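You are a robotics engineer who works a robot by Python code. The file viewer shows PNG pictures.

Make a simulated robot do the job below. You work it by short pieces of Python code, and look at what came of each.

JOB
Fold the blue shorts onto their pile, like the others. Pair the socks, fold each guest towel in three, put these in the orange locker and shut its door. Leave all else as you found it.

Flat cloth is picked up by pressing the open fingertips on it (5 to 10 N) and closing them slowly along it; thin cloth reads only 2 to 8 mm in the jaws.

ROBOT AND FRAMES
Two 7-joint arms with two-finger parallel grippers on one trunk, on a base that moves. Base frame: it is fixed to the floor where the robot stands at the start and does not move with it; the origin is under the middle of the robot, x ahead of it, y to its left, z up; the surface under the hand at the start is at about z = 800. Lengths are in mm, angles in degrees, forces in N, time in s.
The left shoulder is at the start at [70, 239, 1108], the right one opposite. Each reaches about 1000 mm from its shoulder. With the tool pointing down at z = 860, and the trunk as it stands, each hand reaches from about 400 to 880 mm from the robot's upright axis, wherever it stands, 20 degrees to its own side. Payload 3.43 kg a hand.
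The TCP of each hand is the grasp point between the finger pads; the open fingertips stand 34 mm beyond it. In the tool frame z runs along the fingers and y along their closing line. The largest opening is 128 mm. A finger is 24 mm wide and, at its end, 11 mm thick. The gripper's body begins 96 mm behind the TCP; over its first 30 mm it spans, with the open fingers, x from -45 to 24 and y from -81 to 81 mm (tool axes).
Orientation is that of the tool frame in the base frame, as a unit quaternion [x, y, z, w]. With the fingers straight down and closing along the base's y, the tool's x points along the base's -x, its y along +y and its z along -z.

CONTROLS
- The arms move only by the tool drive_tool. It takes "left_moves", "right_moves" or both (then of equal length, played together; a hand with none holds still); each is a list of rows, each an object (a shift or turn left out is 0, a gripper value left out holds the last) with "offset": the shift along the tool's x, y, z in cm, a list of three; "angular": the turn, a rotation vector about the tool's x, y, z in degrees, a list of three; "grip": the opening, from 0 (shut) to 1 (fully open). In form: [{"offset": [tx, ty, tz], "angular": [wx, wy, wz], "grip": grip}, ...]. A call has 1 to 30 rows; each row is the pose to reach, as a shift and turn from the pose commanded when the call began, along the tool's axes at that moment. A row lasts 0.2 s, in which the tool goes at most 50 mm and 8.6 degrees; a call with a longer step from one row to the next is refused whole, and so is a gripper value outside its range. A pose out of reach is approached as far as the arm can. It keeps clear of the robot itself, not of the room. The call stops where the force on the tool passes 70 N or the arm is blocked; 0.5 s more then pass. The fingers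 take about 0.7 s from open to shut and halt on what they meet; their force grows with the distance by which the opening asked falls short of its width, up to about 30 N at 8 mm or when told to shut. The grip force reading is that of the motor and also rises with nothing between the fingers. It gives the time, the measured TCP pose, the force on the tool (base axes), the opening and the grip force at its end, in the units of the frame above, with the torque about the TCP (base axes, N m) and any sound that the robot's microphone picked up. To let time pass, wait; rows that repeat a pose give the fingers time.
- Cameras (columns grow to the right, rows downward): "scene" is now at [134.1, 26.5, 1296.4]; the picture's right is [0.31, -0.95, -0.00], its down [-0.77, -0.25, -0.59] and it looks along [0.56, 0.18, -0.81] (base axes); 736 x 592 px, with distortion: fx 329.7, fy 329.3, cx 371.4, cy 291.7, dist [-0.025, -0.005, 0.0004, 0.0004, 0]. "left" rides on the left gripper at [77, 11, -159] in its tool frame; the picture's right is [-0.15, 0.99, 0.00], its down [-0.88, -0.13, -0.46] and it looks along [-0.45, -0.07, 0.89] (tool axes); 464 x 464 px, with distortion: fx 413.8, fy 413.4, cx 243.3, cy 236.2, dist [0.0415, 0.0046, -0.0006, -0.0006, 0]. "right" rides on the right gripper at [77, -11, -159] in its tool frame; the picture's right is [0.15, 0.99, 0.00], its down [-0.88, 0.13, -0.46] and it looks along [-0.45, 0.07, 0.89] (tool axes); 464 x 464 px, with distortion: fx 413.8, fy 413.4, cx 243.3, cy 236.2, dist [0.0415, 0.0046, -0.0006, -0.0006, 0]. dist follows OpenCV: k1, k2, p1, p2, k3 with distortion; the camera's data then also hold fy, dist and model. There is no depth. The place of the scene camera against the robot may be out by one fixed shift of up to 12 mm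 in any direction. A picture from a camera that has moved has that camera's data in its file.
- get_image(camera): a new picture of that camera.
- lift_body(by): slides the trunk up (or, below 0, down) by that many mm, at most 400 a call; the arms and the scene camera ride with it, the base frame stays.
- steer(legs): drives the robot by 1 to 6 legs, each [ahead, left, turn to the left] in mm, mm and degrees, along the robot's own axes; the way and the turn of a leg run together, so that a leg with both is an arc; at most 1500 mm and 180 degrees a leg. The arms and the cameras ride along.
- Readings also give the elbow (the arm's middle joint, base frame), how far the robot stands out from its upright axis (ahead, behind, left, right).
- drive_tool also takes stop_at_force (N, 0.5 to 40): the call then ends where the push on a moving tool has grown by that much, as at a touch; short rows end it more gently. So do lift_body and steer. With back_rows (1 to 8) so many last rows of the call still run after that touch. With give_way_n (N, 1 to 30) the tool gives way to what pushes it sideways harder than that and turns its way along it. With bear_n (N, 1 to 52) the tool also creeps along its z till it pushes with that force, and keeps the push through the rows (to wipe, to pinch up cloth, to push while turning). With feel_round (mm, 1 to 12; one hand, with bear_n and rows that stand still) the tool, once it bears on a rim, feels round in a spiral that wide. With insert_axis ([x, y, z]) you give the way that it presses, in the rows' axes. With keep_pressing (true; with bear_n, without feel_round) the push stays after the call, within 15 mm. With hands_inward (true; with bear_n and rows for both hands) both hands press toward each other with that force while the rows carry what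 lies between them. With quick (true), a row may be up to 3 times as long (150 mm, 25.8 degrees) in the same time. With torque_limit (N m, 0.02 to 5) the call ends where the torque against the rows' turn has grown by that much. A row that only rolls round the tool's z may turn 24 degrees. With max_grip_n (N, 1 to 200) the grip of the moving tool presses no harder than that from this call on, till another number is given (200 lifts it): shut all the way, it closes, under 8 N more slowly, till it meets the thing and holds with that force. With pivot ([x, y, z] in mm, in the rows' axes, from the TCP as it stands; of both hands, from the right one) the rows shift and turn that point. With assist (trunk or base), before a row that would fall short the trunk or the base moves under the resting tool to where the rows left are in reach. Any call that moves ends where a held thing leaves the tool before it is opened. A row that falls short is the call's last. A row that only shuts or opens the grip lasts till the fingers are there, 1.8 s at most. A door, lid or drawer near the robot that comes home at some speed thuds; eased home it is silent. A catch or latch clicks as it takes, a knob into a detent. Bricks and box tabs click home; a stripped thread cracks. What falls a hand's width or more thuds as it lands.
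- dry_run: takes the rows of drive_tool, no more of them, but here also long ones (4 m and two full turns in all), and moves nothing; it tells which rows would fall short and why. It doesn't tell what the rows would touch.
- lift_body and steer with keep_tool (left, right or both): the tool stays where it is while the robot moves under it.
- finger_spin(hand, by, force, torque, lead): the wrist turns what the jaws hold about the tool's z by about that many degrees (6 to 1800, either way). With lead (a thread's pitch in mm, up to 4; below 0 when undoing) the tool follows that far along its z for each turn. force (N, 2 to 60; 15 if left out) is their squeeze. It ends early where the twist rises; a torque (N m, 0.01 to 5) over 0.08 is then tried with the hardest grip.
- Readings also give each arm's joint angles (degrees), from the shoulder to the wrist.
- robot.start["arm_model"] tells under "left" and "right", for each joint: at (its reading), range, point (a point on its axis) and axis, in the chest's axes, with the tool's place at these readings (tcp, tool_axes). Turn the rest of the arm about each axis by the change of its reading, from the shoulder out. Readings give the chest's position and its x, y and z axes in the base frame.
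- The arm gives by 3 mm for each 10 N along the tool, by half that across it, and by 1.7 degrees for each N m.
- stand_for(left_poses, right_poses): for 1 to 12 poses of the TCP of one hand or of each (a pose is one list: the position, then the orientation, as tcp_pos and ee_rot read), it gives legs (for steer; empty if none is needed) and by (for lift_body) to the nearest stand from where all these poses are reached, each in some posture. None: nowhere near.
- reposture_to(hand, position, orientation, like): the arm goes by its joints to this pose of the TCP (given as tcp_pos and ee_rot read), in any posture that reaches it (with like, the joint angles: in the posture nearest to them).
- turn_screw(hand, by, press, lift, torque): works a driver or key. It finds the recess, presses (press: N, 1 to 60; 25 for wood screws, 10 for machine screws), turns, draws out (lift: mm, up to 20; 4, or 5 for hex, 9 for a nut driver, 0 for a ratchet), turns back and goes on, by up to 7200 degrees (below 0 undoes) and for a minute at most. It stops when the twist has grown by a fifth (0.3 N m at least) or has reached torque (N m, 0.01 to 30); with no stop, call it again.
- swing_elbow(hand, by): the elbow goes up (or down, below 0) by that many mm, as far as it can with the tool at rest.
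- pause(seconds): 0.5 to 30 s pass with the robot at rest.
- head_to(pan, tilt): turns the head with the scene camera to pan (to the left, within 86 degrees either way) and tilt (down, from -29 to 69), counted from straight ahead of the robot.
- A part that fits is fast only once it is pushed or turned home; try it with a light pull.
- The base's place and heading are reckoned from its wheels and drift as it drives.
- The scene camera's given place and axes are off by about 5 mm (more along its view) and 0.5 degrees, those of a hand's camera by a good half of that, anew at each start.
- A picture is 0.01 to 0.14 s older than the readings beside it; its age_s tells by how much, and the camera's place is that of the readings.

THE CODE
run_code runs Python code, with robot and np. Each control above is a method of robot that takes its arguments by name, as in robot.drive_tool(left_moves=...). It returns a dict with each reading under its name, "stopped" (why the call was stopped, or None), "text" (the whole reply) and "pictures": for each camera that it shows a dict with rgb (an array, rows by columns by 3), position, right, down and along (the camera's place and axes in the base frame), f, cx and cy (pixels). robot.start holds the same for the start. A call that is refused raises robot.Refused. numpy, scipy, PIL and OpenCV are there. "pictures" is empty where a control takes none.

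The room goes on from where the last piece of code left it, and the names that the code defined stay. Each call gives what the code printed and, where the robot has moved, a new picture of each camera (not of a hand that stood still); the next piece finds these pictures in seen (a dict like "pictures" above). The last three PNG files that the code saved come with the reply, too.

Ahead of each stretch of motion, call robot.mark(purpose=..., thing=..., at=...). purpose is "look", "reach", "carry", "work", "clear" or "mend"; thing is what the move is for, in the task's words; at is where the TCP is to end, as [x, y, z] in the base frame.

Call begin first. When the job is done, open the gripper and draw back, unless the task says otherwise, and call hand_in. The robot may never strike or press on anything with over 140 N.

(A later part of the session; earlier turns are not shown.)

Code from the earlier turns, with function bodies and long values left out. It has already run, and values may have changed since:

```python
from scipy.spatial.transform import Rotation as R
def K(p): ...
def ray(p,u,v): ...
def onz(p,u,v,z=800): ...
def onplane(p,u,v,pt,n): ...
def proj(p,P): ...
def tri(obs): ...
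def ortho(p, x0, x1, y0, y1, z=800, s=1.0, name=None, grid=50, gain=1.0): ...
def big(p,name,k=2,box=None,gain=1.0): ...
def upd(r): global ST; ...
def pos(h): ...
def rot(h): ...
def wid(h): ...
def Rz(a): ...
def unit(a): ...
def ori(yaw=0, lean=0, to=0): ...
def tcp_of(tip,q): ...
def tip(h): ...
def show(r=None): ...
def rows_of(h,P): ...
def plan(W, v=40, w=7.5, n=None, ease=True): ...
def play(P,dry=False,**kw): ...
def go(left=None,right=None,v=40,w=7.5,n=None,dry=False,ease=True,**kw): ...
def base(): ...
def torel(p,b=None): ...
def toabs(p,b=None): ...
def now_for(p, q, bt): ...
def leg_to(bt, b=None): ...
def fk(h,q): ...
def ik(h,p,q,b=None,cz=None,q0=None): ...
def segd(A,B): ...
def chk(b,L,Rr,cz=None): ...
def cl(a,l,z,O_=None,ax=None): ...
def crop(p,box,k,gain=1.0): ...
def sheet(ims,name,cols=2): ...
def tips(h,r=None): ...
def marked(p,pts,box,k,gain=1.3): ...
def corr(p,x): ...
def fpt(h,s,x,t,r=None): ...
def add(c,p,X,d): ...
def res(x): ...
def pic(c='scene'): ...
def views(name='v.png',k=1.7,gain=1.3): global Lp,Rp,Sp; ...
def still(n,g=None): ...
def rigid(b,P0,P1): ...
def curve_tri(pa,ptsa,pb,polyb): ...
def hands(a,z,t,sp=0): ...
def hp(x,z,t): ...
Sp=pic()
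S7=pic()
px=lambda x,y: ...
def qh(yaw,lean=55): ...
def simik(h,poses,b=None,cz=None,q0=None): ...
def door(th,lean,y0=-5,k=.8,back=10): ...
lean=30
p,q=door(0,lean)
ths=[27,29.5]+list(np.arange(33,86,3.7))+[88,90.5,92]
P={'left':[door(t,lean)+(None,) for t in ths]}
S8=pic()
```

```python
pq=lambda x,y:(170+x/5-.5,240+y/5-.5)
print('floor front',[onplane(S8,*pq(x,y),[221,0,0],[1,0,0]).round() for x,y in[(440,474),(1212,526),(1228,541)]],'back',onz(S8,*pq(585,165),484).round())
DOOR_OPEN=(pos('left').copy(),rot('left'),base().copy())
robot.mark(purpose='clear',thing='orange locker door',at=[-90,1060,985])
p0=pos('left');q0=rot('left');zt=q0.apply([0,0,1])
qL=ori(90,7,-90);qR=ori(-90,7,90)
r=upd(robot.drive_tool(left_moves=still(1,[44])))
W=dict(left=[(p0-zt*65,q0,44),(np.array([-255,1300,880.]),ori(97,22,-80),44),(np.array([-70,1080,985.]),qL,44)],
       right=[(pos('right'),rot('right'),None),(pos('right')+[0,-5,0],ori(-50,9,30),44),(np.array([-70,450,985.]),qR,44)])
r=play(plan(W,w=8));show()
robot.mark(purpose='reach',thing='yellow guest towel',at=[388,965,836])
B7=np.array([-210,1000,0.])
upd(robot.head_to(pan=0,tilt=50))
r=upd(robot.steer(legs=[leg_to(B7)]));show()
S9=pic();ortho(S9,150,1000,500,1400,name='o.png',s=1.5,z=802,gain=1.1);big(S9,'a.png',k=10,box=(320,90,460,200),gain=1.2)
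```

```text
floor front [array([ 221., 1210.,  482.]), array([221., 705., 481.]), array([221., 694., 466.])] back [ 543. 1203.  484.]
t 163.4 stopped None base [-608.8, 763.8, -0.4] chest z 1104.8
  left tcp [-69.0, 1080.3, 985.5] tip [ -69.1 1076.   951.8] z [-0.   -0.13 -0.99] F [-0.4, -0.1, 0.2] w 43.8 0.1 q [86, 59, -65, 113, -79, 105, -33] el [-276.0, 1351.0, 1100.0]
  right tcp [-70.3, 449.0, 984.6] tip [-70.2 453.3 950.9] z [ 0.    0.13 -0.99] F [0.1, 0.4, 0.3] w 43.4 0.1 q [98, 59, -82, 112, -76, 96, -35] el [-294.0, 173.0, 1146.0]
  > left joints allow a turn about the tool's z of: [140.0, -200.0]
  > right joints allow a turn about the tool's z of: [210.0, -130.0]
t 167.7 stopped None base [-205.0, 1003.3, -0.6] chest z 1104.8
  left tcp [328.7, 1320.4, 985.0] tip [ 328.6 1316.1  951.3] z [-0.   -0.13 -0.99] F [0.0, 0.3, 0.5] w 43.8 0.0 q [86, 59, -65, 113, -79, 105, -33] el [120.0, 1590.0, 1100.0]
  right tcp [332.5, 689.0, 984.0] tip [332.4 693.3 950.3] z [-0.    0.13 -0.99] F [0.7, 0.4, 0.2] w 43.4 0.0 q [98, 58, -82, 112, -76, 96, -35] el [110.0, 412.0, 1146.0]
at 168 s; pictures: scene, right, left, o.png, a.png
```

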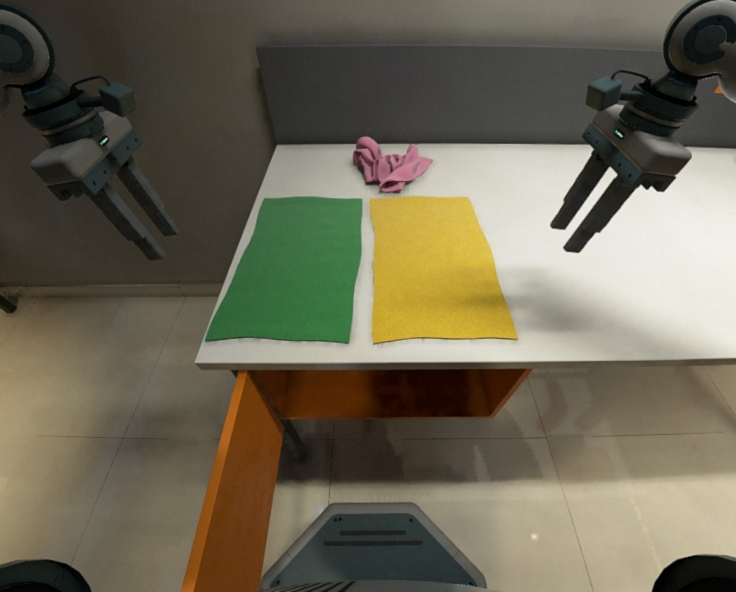

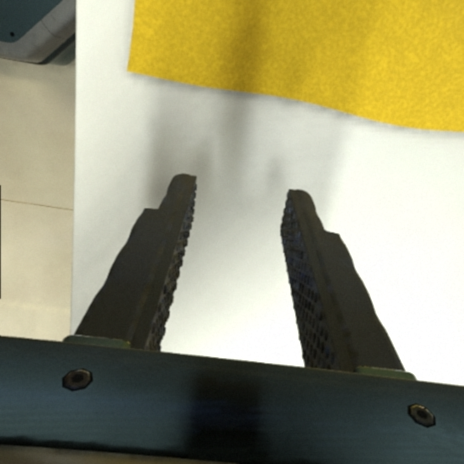

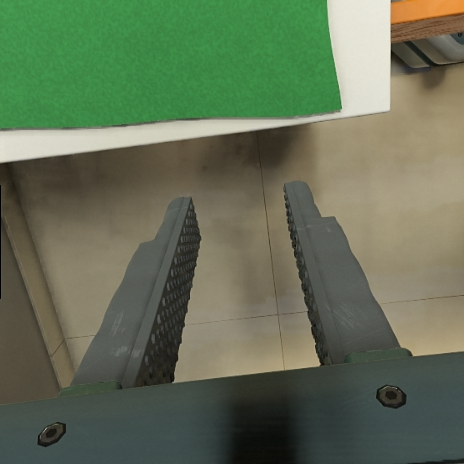

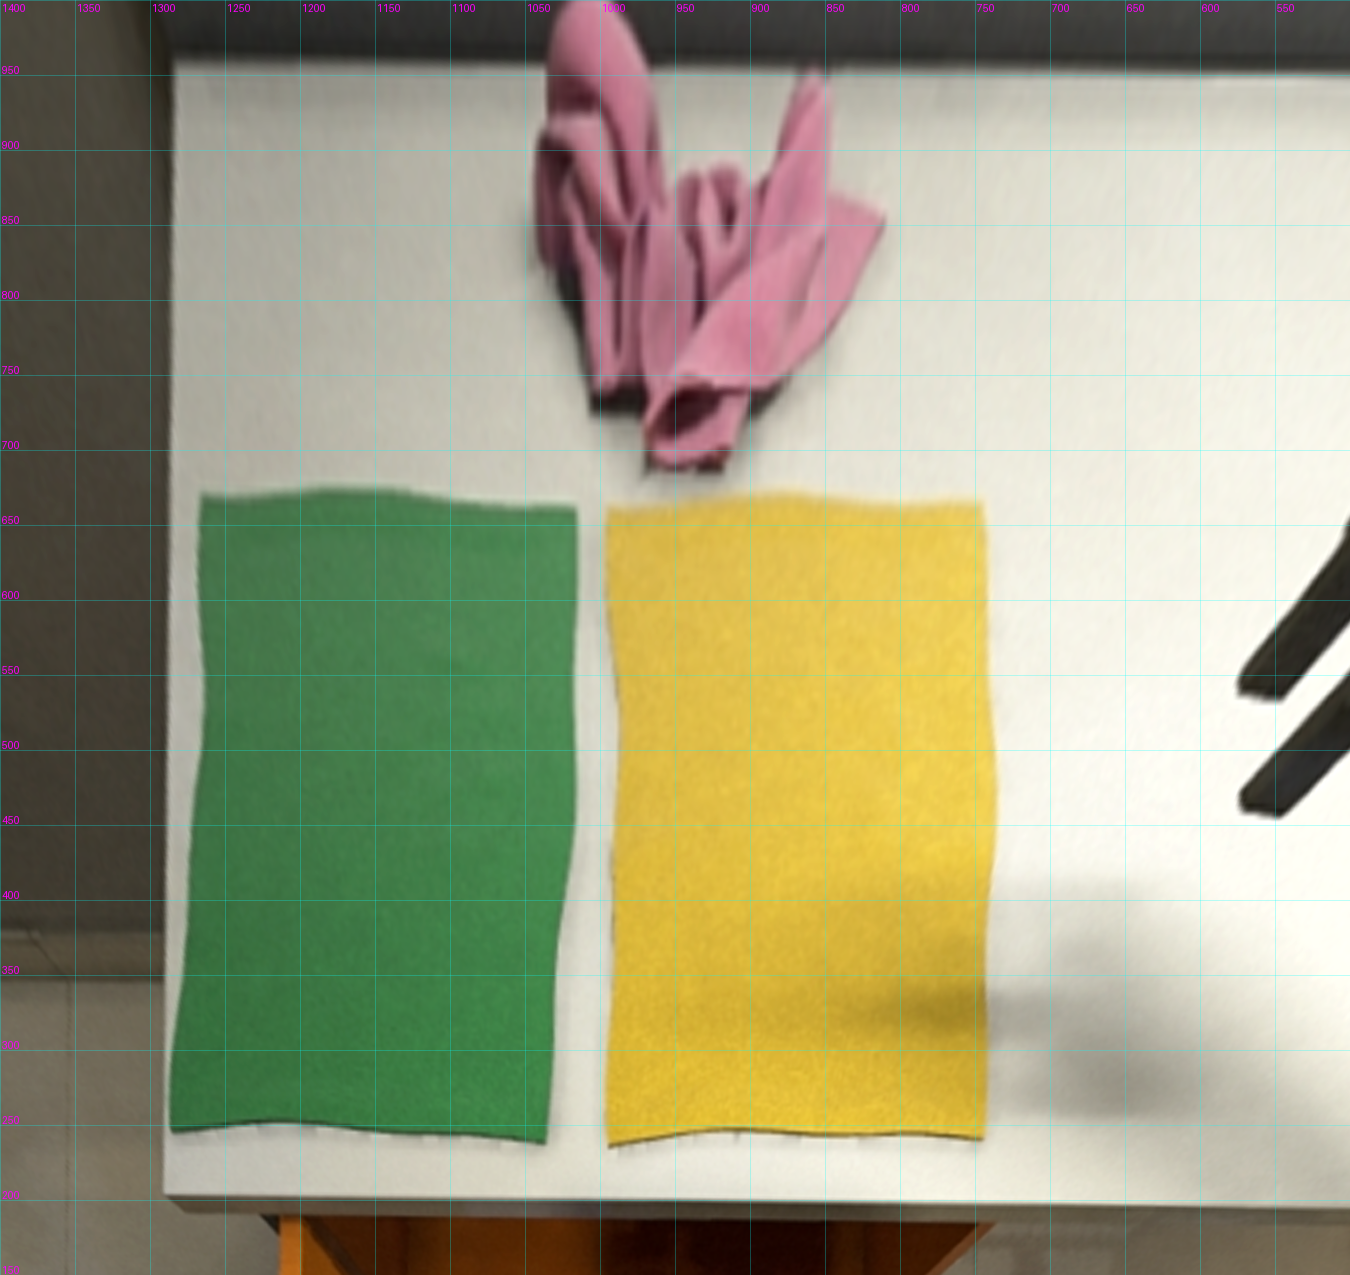

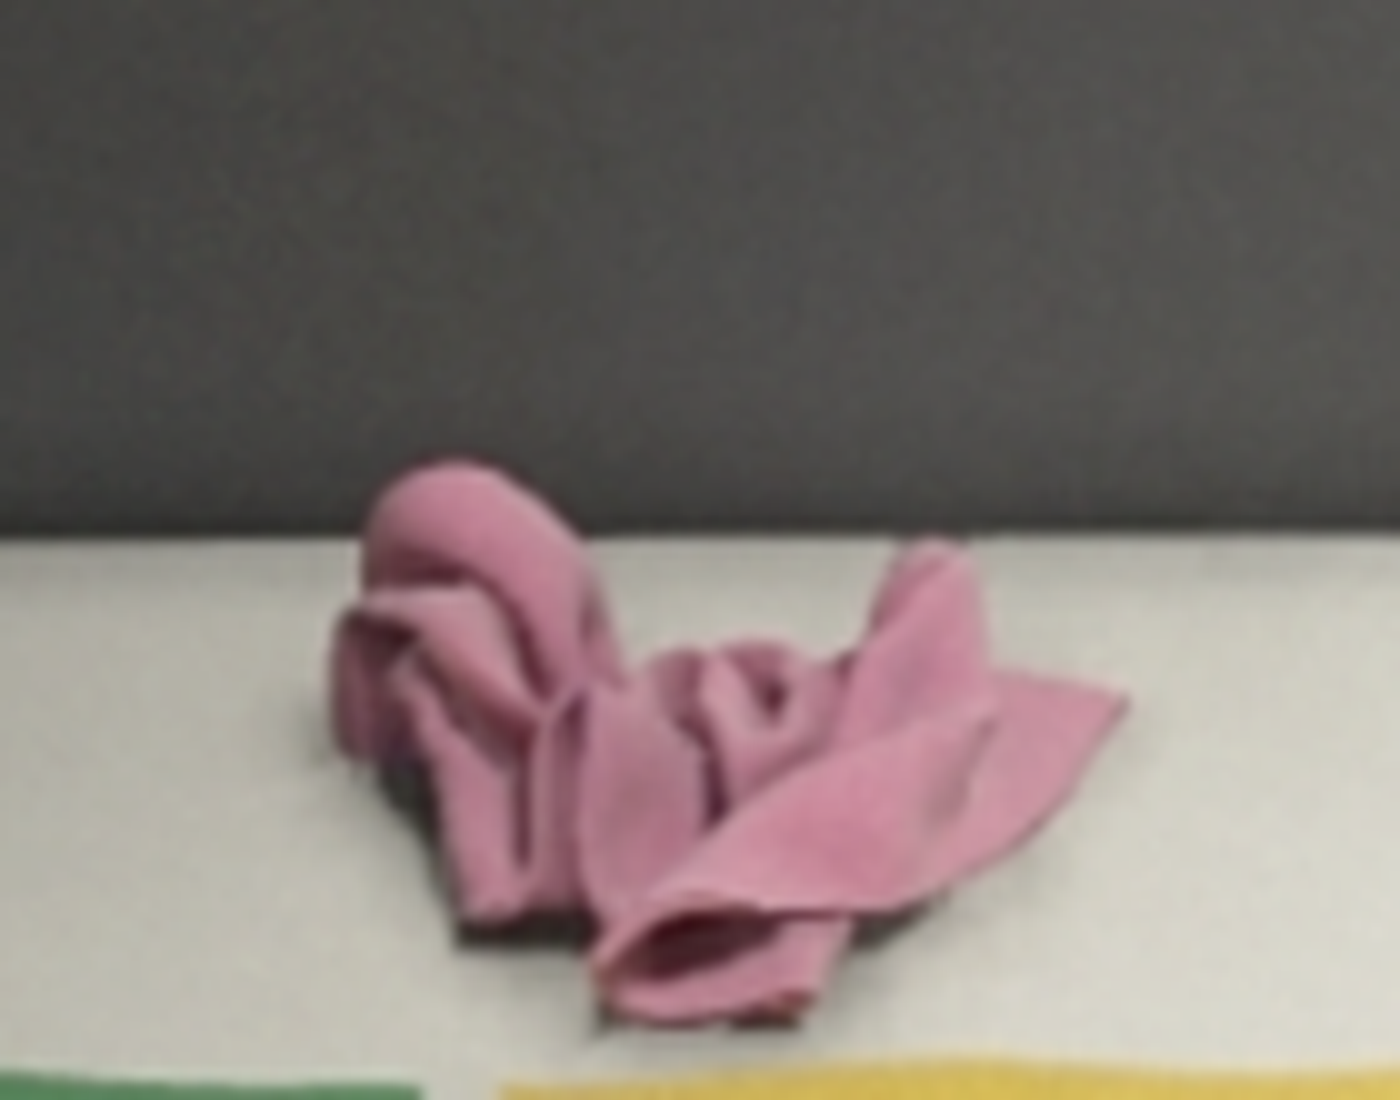

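```python
def pair(O_,ax,a,z,t=0,half=100,g=None):
    # two hands on a line across the axis; t>0: fingertips swung along the axis
    out=[]
    for l,yw,to in((half,ax+90,ax-90),(-half,ax-90,ax+90)):
        q=R.from_rotvec(np.cross([0,0,-1.],unit(ax))*np.radians(t))*ori(yw,7,to)
        out.append((tcp_of(cl(a,l,z,np.array([O_[0],O_[1],0.]),ax),q),q,g))
    return out
def go2(Wp,g='keep',**kw):
    pk={k:kw.pop(k) for k in('v','w','n','ease') if k in kw}
    P=plan(dict(left=[w[0] for w in Wp],right=[w[1] for w in Wp]),**pk)
    if g!='keep':
        for h in P: P[h]=[(p,q_,g) for p,q_,_ in P[h]]
    return play(P,**kw)
OY=(385,867);AY=0
r=go2([pair(OY,AY,-5,850,half=112,g=44),pair(OY,AY,0,811,half=101,g=44)]);show()
r=upd(robot.drive_tool(left_moves=still(5),right_moves=still(5),bear_n=7));show()
views()
```

```text
t 171.7 stopped None base [-205.0, 1003.3, -0.6] chest z 1106.9
  left tcp [384.5, 972.2, 845.0] tip [384.4 968.2 811.2] z [-0.   -0.12 -0.99] F [0.2, -0.1, 0.5] w 43.8 0.0 q [81, 16, -82, 96, -97, 90, -11] el [286.0, 1324.0, 1047.0]
  right tcp [384.4, 761.8, 845.0] tip [384.6 766.1 811.3] z [ 0.    0.13 -0.99] F [0.4, 0.3, 0.5] w 43.4 0.0 q [86, 48, -88, 106, -90, 84, -32] el [174.0, 464.0, 1085.0]
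  > left joints allow a turn about the tool's z of: [160.0, -190.0]
  > right joints allow a turn about the tool's z of: [200.0, -140.0]
t 173.0 stopped None base [-205.0, 1003.3, -0.6] chest z 1107.1
  left tcp [384.2, 970.9, 838.6] tip [384.2 966.9 804.8] z [-0.   -0.12 -0.99] F [0.7, 1.2, 5.8] w 43.8 0.1 q [81, 16, -82, 96, -97, 90, -11] el [286.0, 1323.0, 1044.0]
  right tcp [384.5, 762.2, 838.7] tip [384.7 766.4 805. ] z [ 0.01  0.12 -0.99] F [0.3, -0.9, 6.8] w 43.0 0.0 q [85, 48, -88, 106, -90, 83, -32] el [174.0, 465.0, 1082.0]
  > left joints allow a turn about the tool's z of: [160.0, -190.0]
  > right joints allow a turn about the tool's z of: [200.0, -140.0]
at 173 s; pictures: scene, right, left, v.png
```

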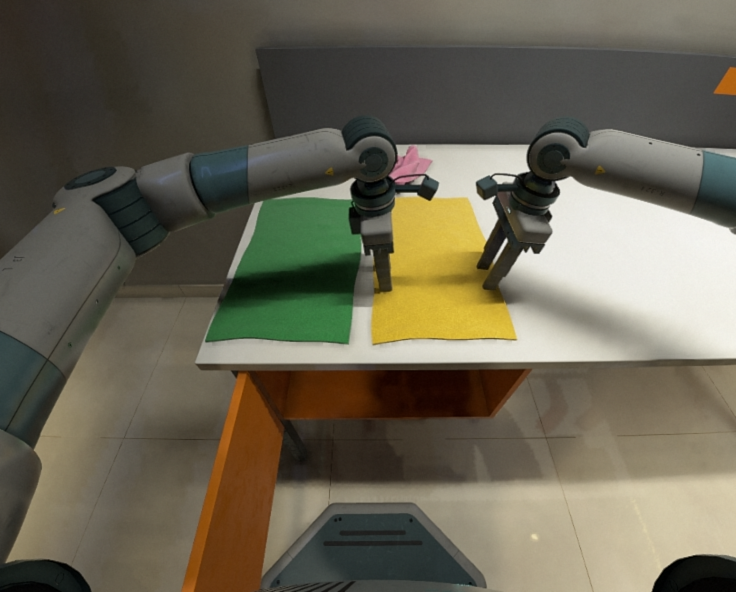

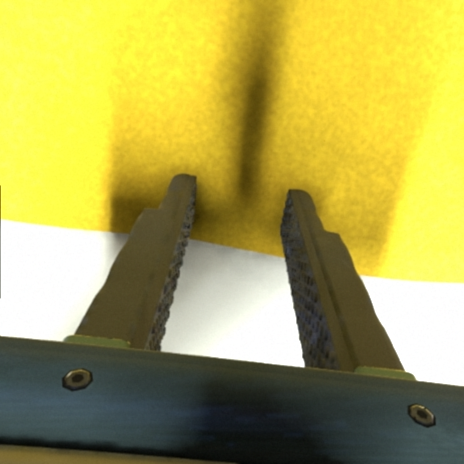

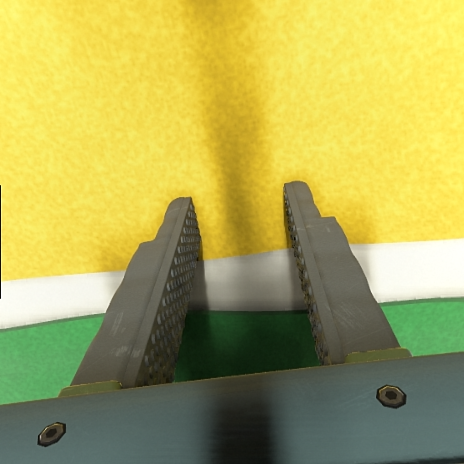

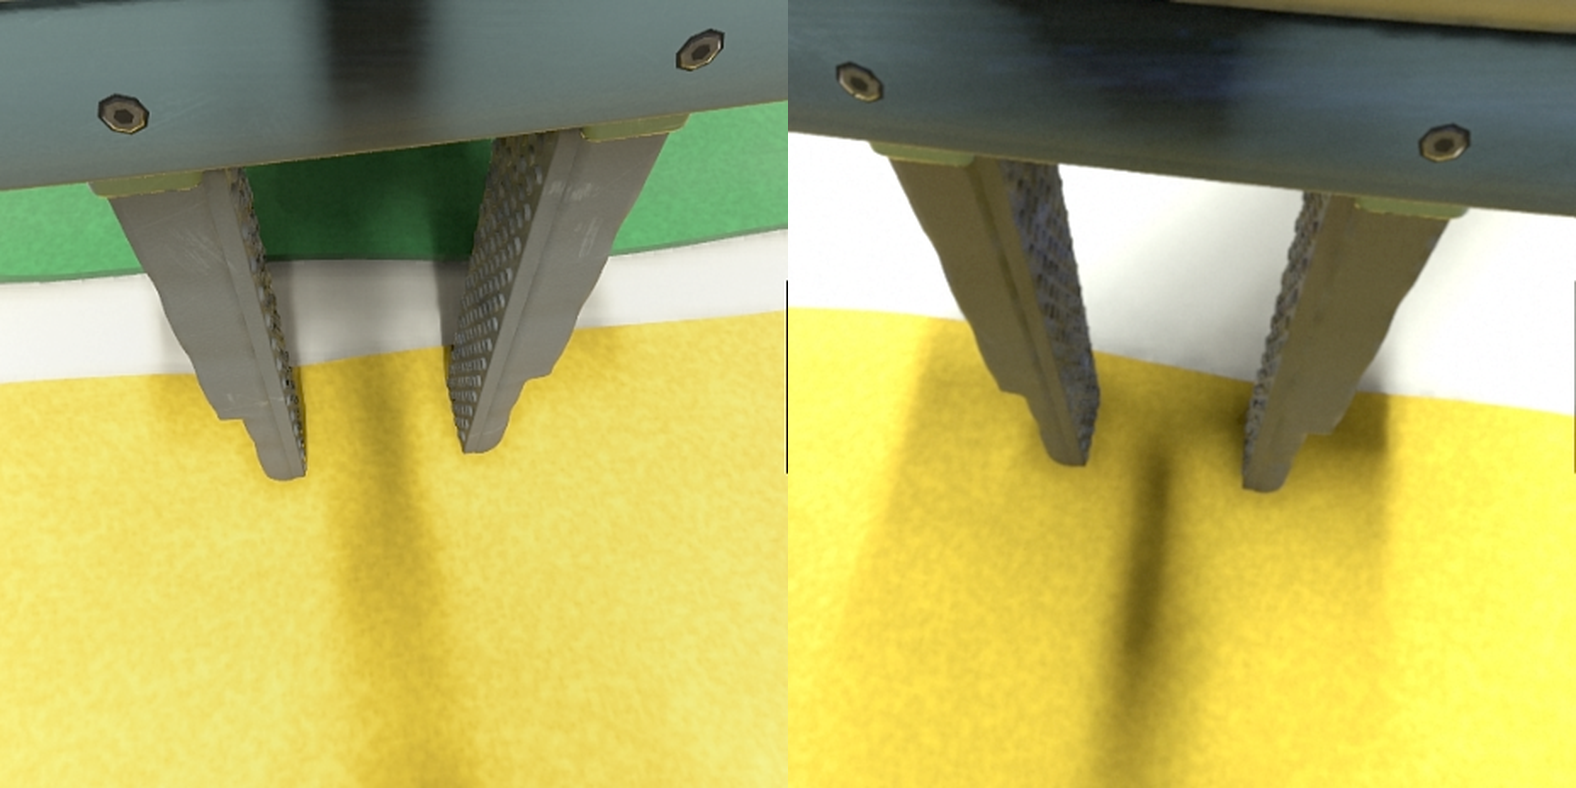

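```python
def pinch(hs,g,f=7):
    r=upd(robot.drive_tool(**{h+'_moves':still(len(g),g) for h in hs},bear_n=f));show();return r
pinch(('left','right'),[33,22,12,0])
assert wid('left')>1.5 and wid('right')>1.5
robot.mark(purpose='work',thing='yellow guest towel: fold in three',at=[305,970,842])
r=go2([pair(OY,AY,-1,880),pair(OY,AY,-25,936,-2),pair(OY,AY,-120,938,-8),pair(OY,AY,-225,932,-14)],g=0,v=26);show();views()
ortho(Sp,100,750,650,1100,name='o.png',s=2,z=802,gain=1.1);
```

```text
t 175.2 stopped None base [-204.9, 1003.3, -0.6] chest z 1107.0
  left tcp [384.6, 970.9, 838.8] tip [384.7 966.7 805.1] z [ 0.   -0.12 -0.99] F [1.2, -1.2, 6.9] w 4.5 29.8 q [81, 16, -82, 96, -98, 89, -11] el [286.0, 1324.0, 1043.0]
  right tcp [385.0, 763.0, 838.8] tip [385.3 767.3 805.1] z [ 0.01  0.13 -0.99] F [1.6, 1.0, 6.7] w 4.5 29.7 q [85, 48, -88, 106, -90, 83, -32] el [174.0, 465.0, 1081.0]
  > left joints allow a turn about the tool's z of: [160.0, -190.0]
  > right joints allow a turn about the tool's z of: [200.0, -140.0]
t 178.9 stopped None base [-205.0, 1003.3, -0.6] chest z 1104.9
  left tcp [168.6, 970.3, 962.9] tip [160.4 966.2 930.2] z [-0.24 -0.12 -0.96] F [0.4, -1.0, -0.4] w 4.2 29.6 q [88, 15, -72, 122, -72, 94, 21] el [292.0, 1317.0, 1098.0]
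  right tcp [168.6, 762.2, 962.5] tip [160.2 766.2 929.8] z [-0.25  0.12 -0.96] F [0.5, 0.8, -0.5] w 4.2 30.2 q [97, 57, -82, 134, -62, 94, -10] el [119.0, 418.0, 1142.0]
  > left joints allow a turn about the tool's z of: [190.0, -230.0]
  > right joints allow a turn about the tool's z of: [190.0, -170.0]
at 180 s; pictures: scene, right, left, v.png, o.png
```

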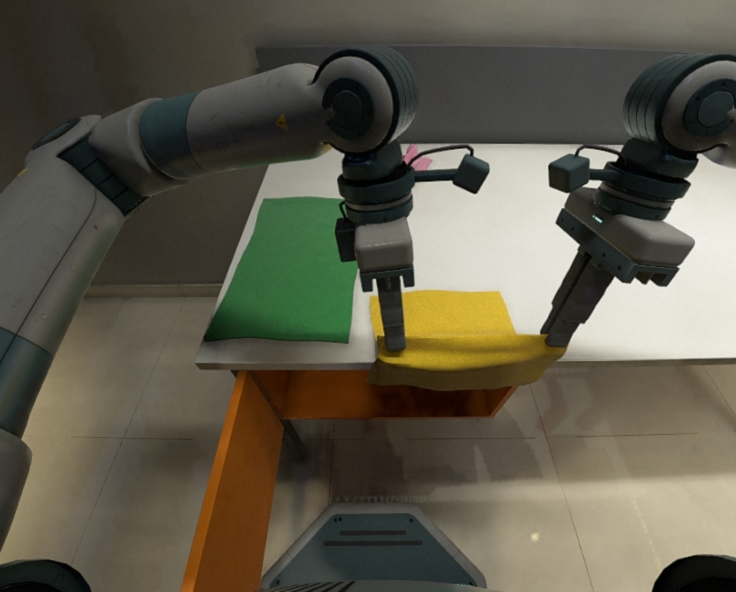

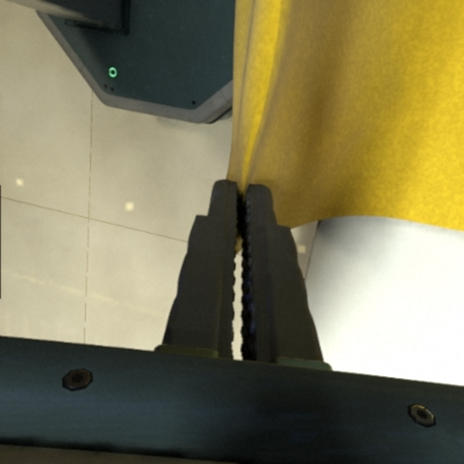

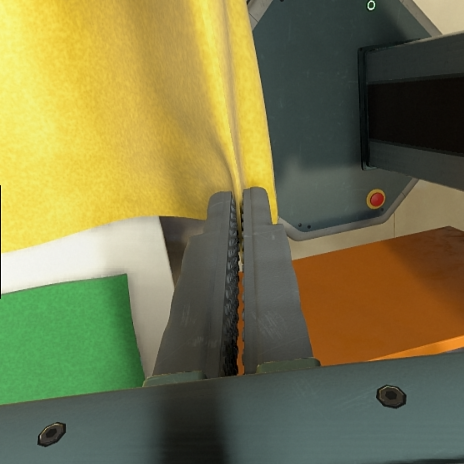

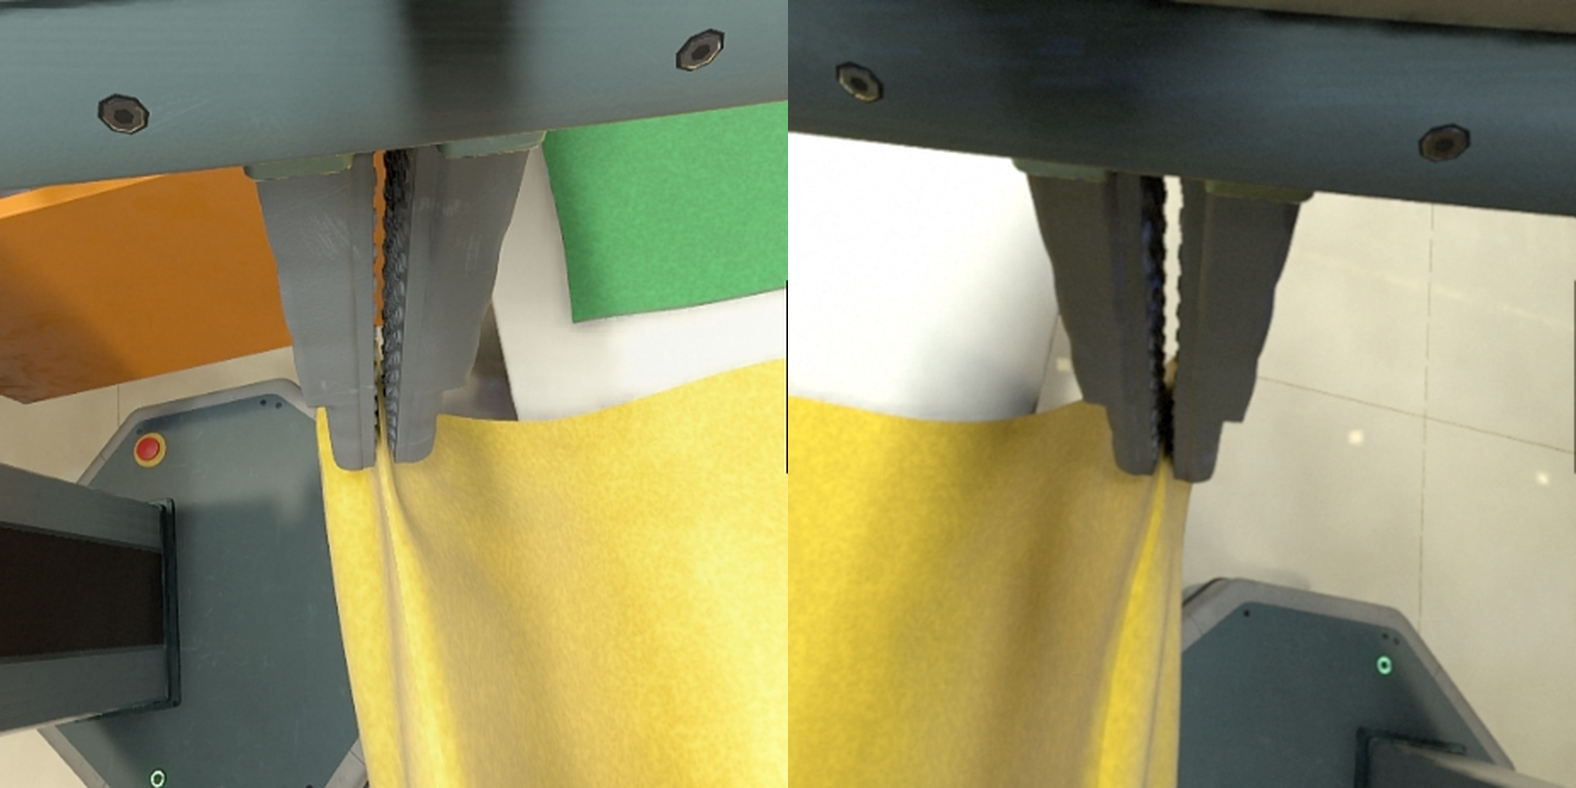

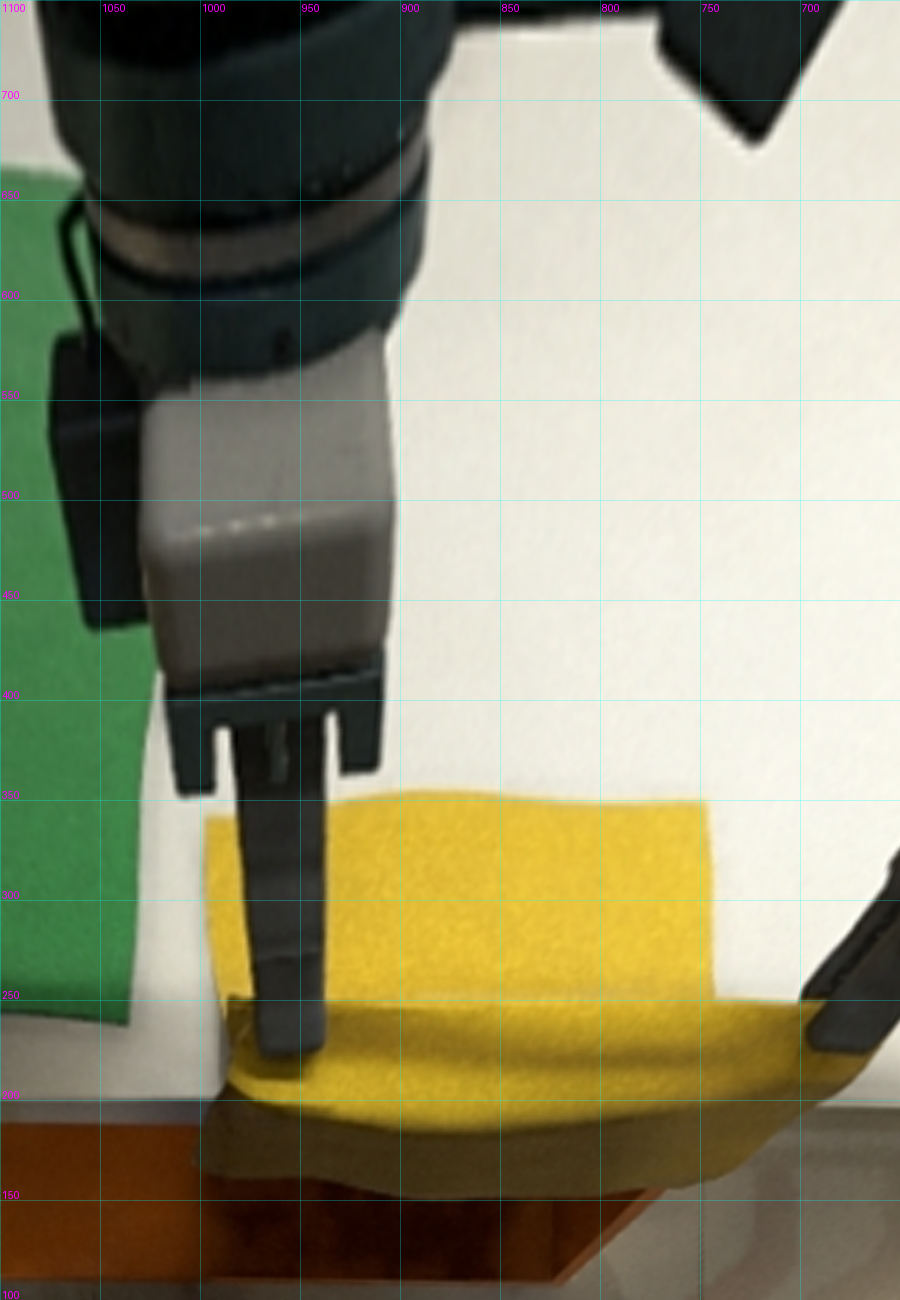

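```python
X=lambda x:x-OY[0]
r=go2([pair(OY,AY,X(114),930,-17)],v=16);
Sp=pic();print([onz(Sp,u,v,802).round() for u,v in[(440,310)]]);ortho(Sp,100,450,650,1100,name='o.png',s=2,z=802,gain=1.1);
```

```text
[array([305., 868., 802.])]
at 182 s; pictures: scene, right, left, o.png
```

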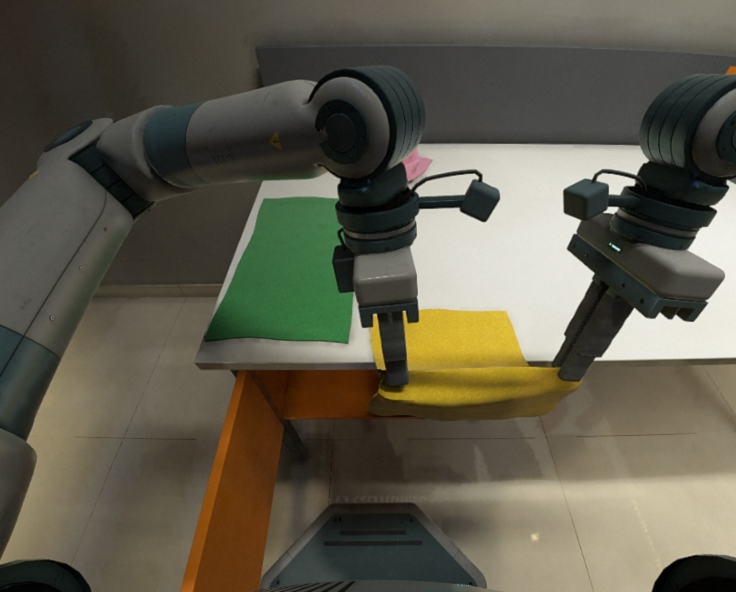

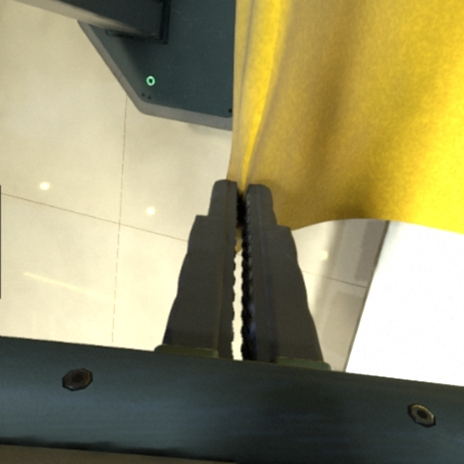

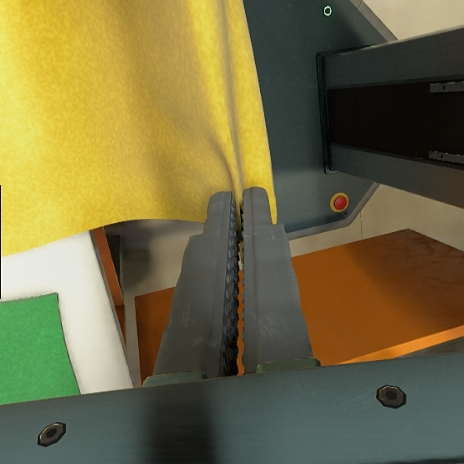

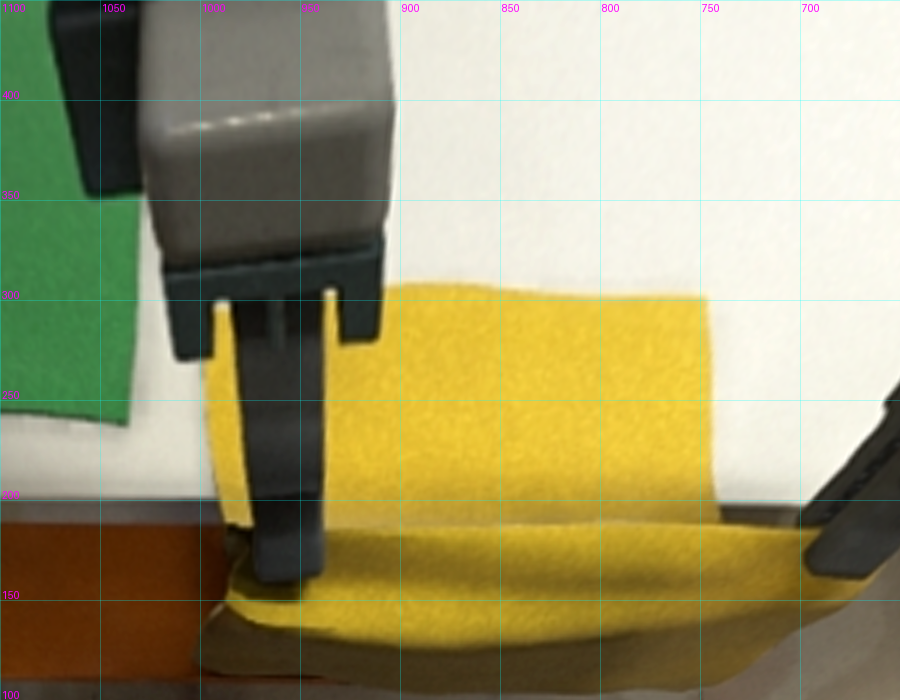

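```python
r=go2([pair(OY,AY,X(170),922,-24),pair(OY,AY,X(218),890,-32),pair(OY,AY,X(260),846,-41),pair(OY,AY,X(284),820,-47)],v=20);show();views()
ortho(Sp,100,450,650,1100,name='o.png',s=2.5,z=806,gain=1.1);
```

```text
t 185.8 stopped None base [-205.0, 1003.3, -0.6] chest z 1101.1
  left tcp [308.5, 971.0, 842.6] tip [283.7 966.8 819.7] z [-0.73 -0.12 -0.67] F [0.3, -1.4, -0.2] w 4.2 29.8 q [77, 10, -83, 72, -57, 104, -19] el [287.0, 1282.0, 1012.0]
  right tcp [308.9, 761.4, 843.7] tip [284.3 765.7 820.6] z [-0.72  0.13 -0.68] F [0.5, 0.5, -2.6] w 4.2 30.0 q [87, 38, -100, 83, -52, 105, -40] el [220.0, 522.0, 1079.0]
  > left joints allow a turn about the tool's z of: [150.0, -230.0]
  > right joints allow a turn about the tool's z of: [230.0, -130.0]
at 186 s; pictures: scene, right, left, v.png, o.png
```

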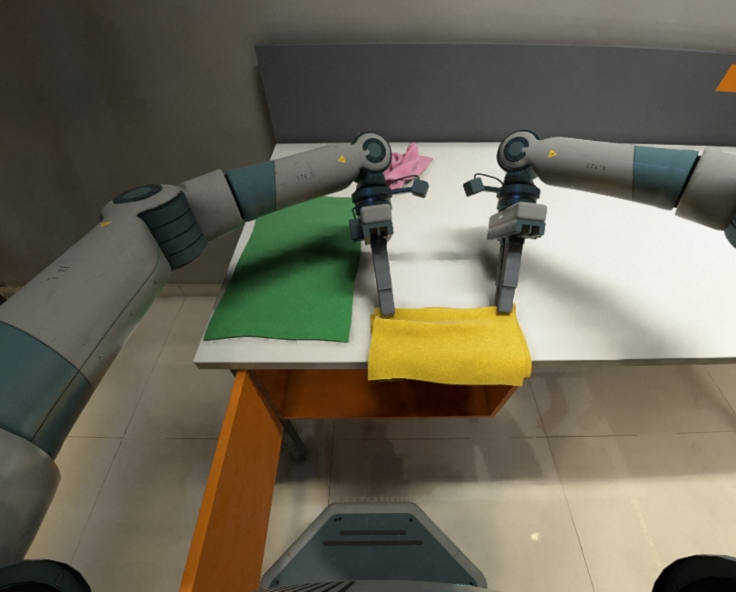

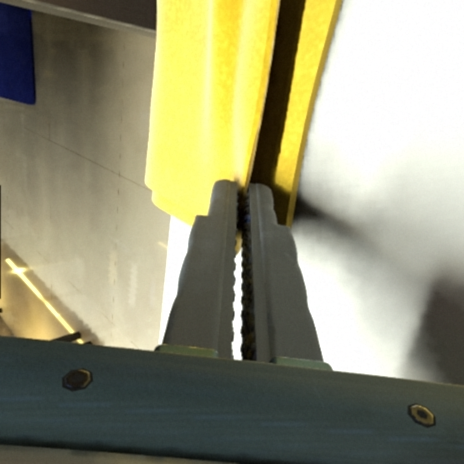

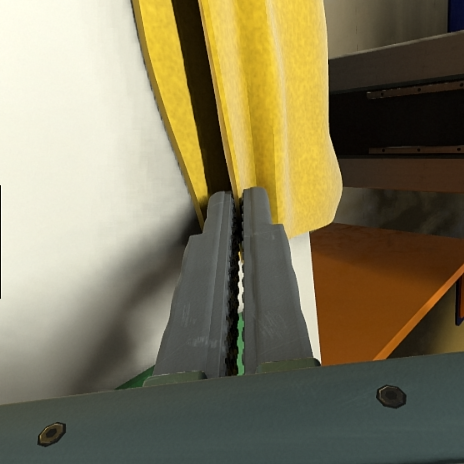

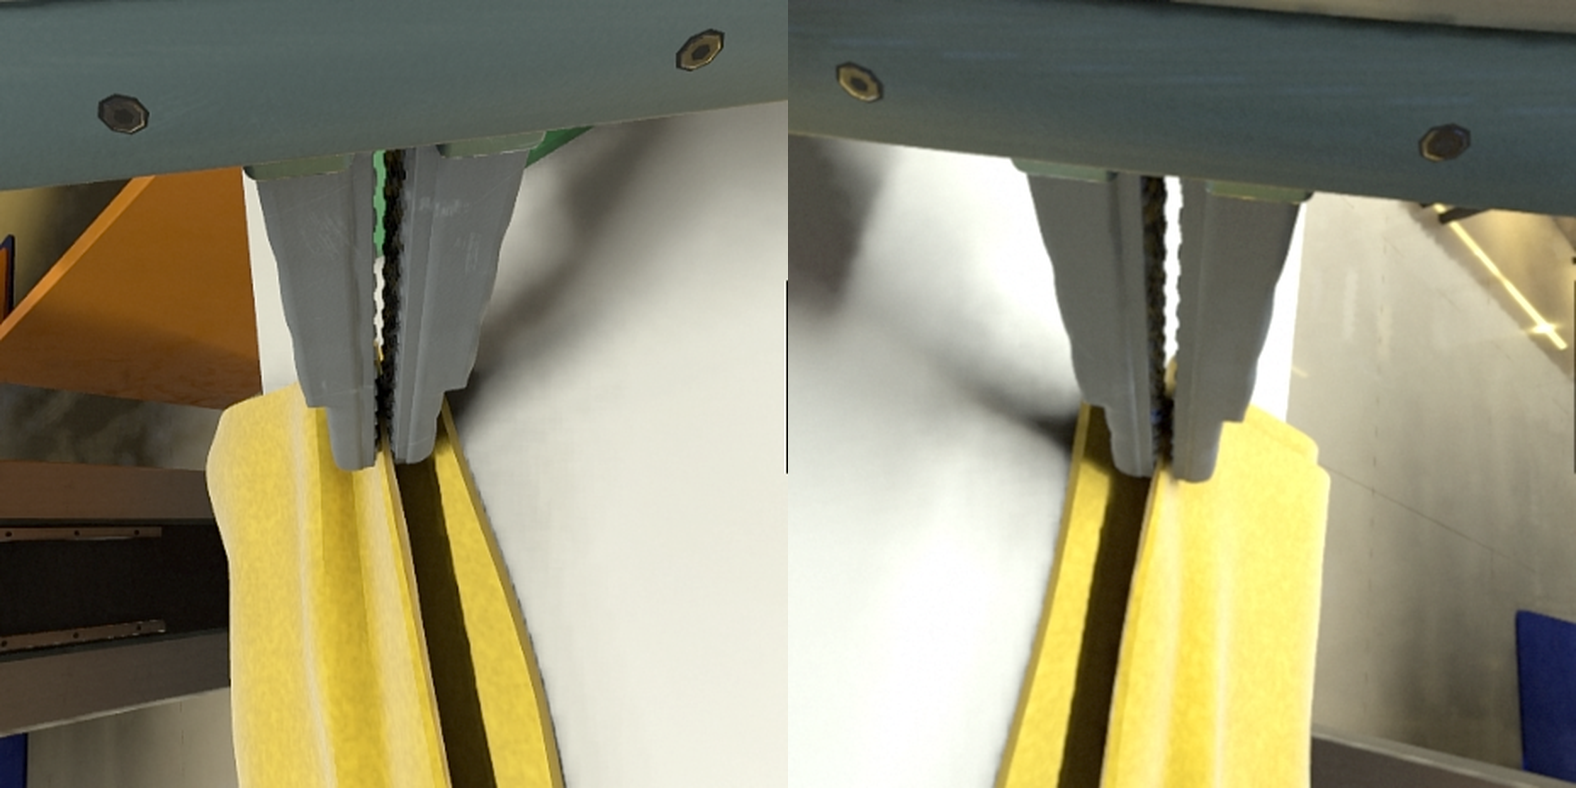

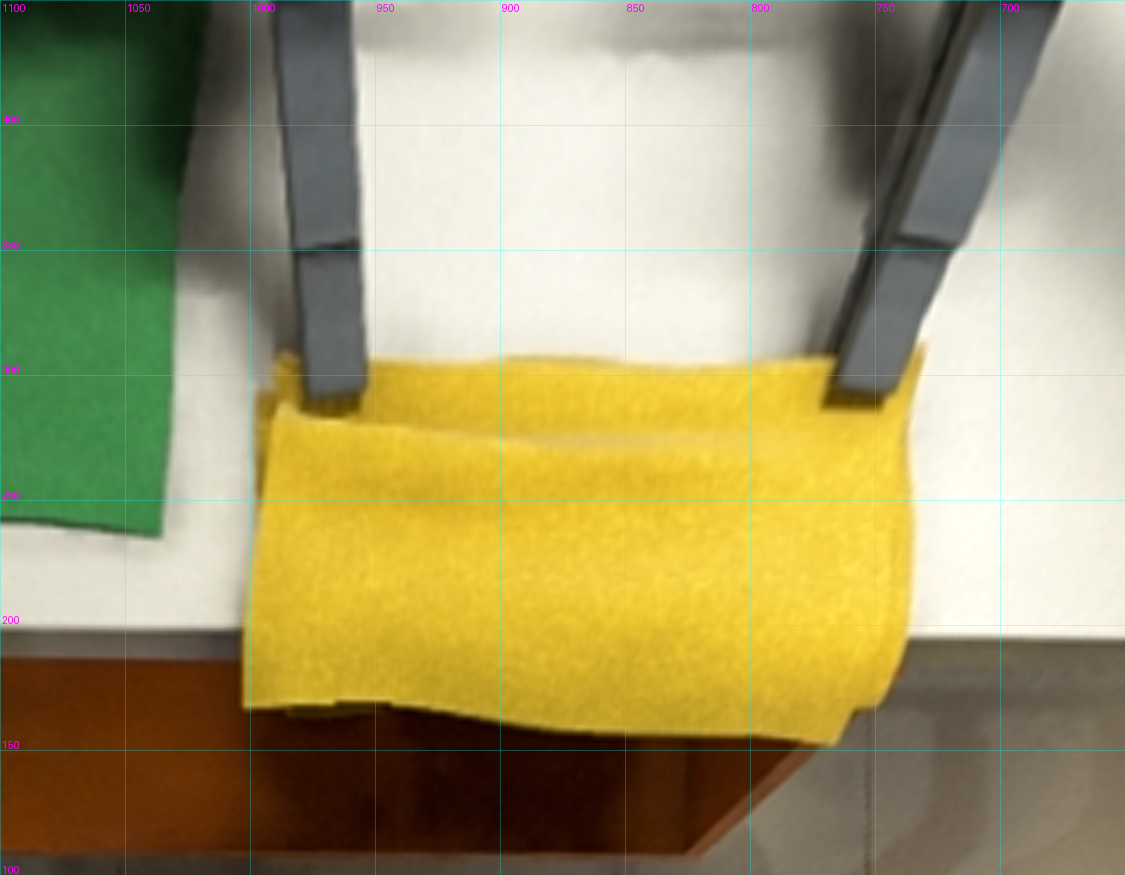

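```python
def release2(O_,ax,a,z,t,s=1):
    # open and draw back along the fingers; s=+1: hands lean along the axis
    P={'left':[],'right':[]}
    for da,dz,g in[(3,1,None),(4,4,16),(5,6,20),(12,11,20),(26,22,22),(42,38,26)]:
        L_,R_=pair(O_,ax,a+s*da,z+dz,t);P['left'].append((L_[0],L_[1],g));P['right'].append((R_[0],R_[1],g))
    return play(P)
robot.mark(purpose='clear',thing='yellow guest towel',at=[350,970,880])
r=release2(OY,AY,X(284),820,-47);show()
OG=(387,1153);AG=-2.0
robot.mark(purpose='reach',thing='green guest towel',at=[390,1255,838])
r=go2([pair((365,1020),-1,0,885,-22,g=40),pair(OG,AG,0,848,-3,half=100,g=44),pair(OG,AG,0,811,half=100,g=44)],w=8);show()
r=upd(robot.drive_tool(left_moves=still(5),right_moves=still(5),bear_n=7));show()
views();ortho(Sp,100,750,650,1350,name='o.png',s=2,z=804,gain=1.1);
```

```text
t 187.5 stopped None base [-205.0, 1003.3, -0.6] chest z 1105.7
  left tcp [350.4, 972.3, 881.2] tip [325.8 967.9 858.1] z [-0.72 -0.13 -0.68] F [0.6, 0.3, -0.7] w 26.2 0.0 q [85, 7, -90, 62, -51, 106, -27] el [296.0, 1260.0, 1065.0]
  right tcp [350.3, 762.9, 880.9] tip [325.6 767.  857.9] z [-0.73  0.12 -0.68] F [0.4, -1.2, -2.4] w 26.2 0.1 q [94, 32, -108, 73, -47, 108, -47] el [241.0, 555.0, 1121.0]
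  > left joints allow a turn about the tool's z of: [150.0, -230.0]
  > right joints allow a turn about the tool's z of: [240.0, -130.0]
t 191.2 stopped None base [-205.0, 1003.3, -0.6] chest z 1104.5
  left tcp [392.1, 1256.5, 845.2] tip [ 392.1 1252.3  811.5] z [-0.   -0.12 -0.99] F [0.7, 0.0, 0.3] w 43.4 0.1 q [89, 50, -92, 105, -88, 82, -37] el [173.0, 1545.0, 1097.0]
  right tcp [383.7, 1049.0, 843.1] tip [ 383.9 1052.8  809.3] z [ 0.    0.11 -0.99] F [0.2, 0.4, 0.8] w 42.0 0.1 q [101, 10, -110, 94, -79, 66, -9] el [285.0, 711.0, 1178.0]
  > left joints allow a turn about the tool's z of: [130.0, -210.0]
  > right joints allow a turn about the tool's z of: [210.0, -160.0]
t 192.6 stopped None base [-205.0, 1003.3, -0.6] chest z 1104.7
  left tcp [391.8, 1255.3, 838.4] tip [ 391.8 1251.2  804.7] z [ 0.   -0.12 -0.99] F [0.3, 0.7, 7.5] w 43.4 0.0 q [88, 50, -92, 105, -88, 81, -37] el [174.0, 1544.0, 1093.0]
  right tcp [383.6, 1049.5, 838.5] tip [ 383.8 1053.3  804.7] z [ 0.    0.11 -0.99] F [1.1, -0.3, 5.9] w 42.0 0.1 q [101, 10, -110, 93, -79, 65, -9] el [286.0, 712.0, 1174.0]
  > left joints allow a turn about the tool's z of: [130.0, -210.0]
  > right joints allow a turn about the tool's z of: [210.0, -160.0]
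at 193 s; pictures: scene, right, left, v.png, o.png
```

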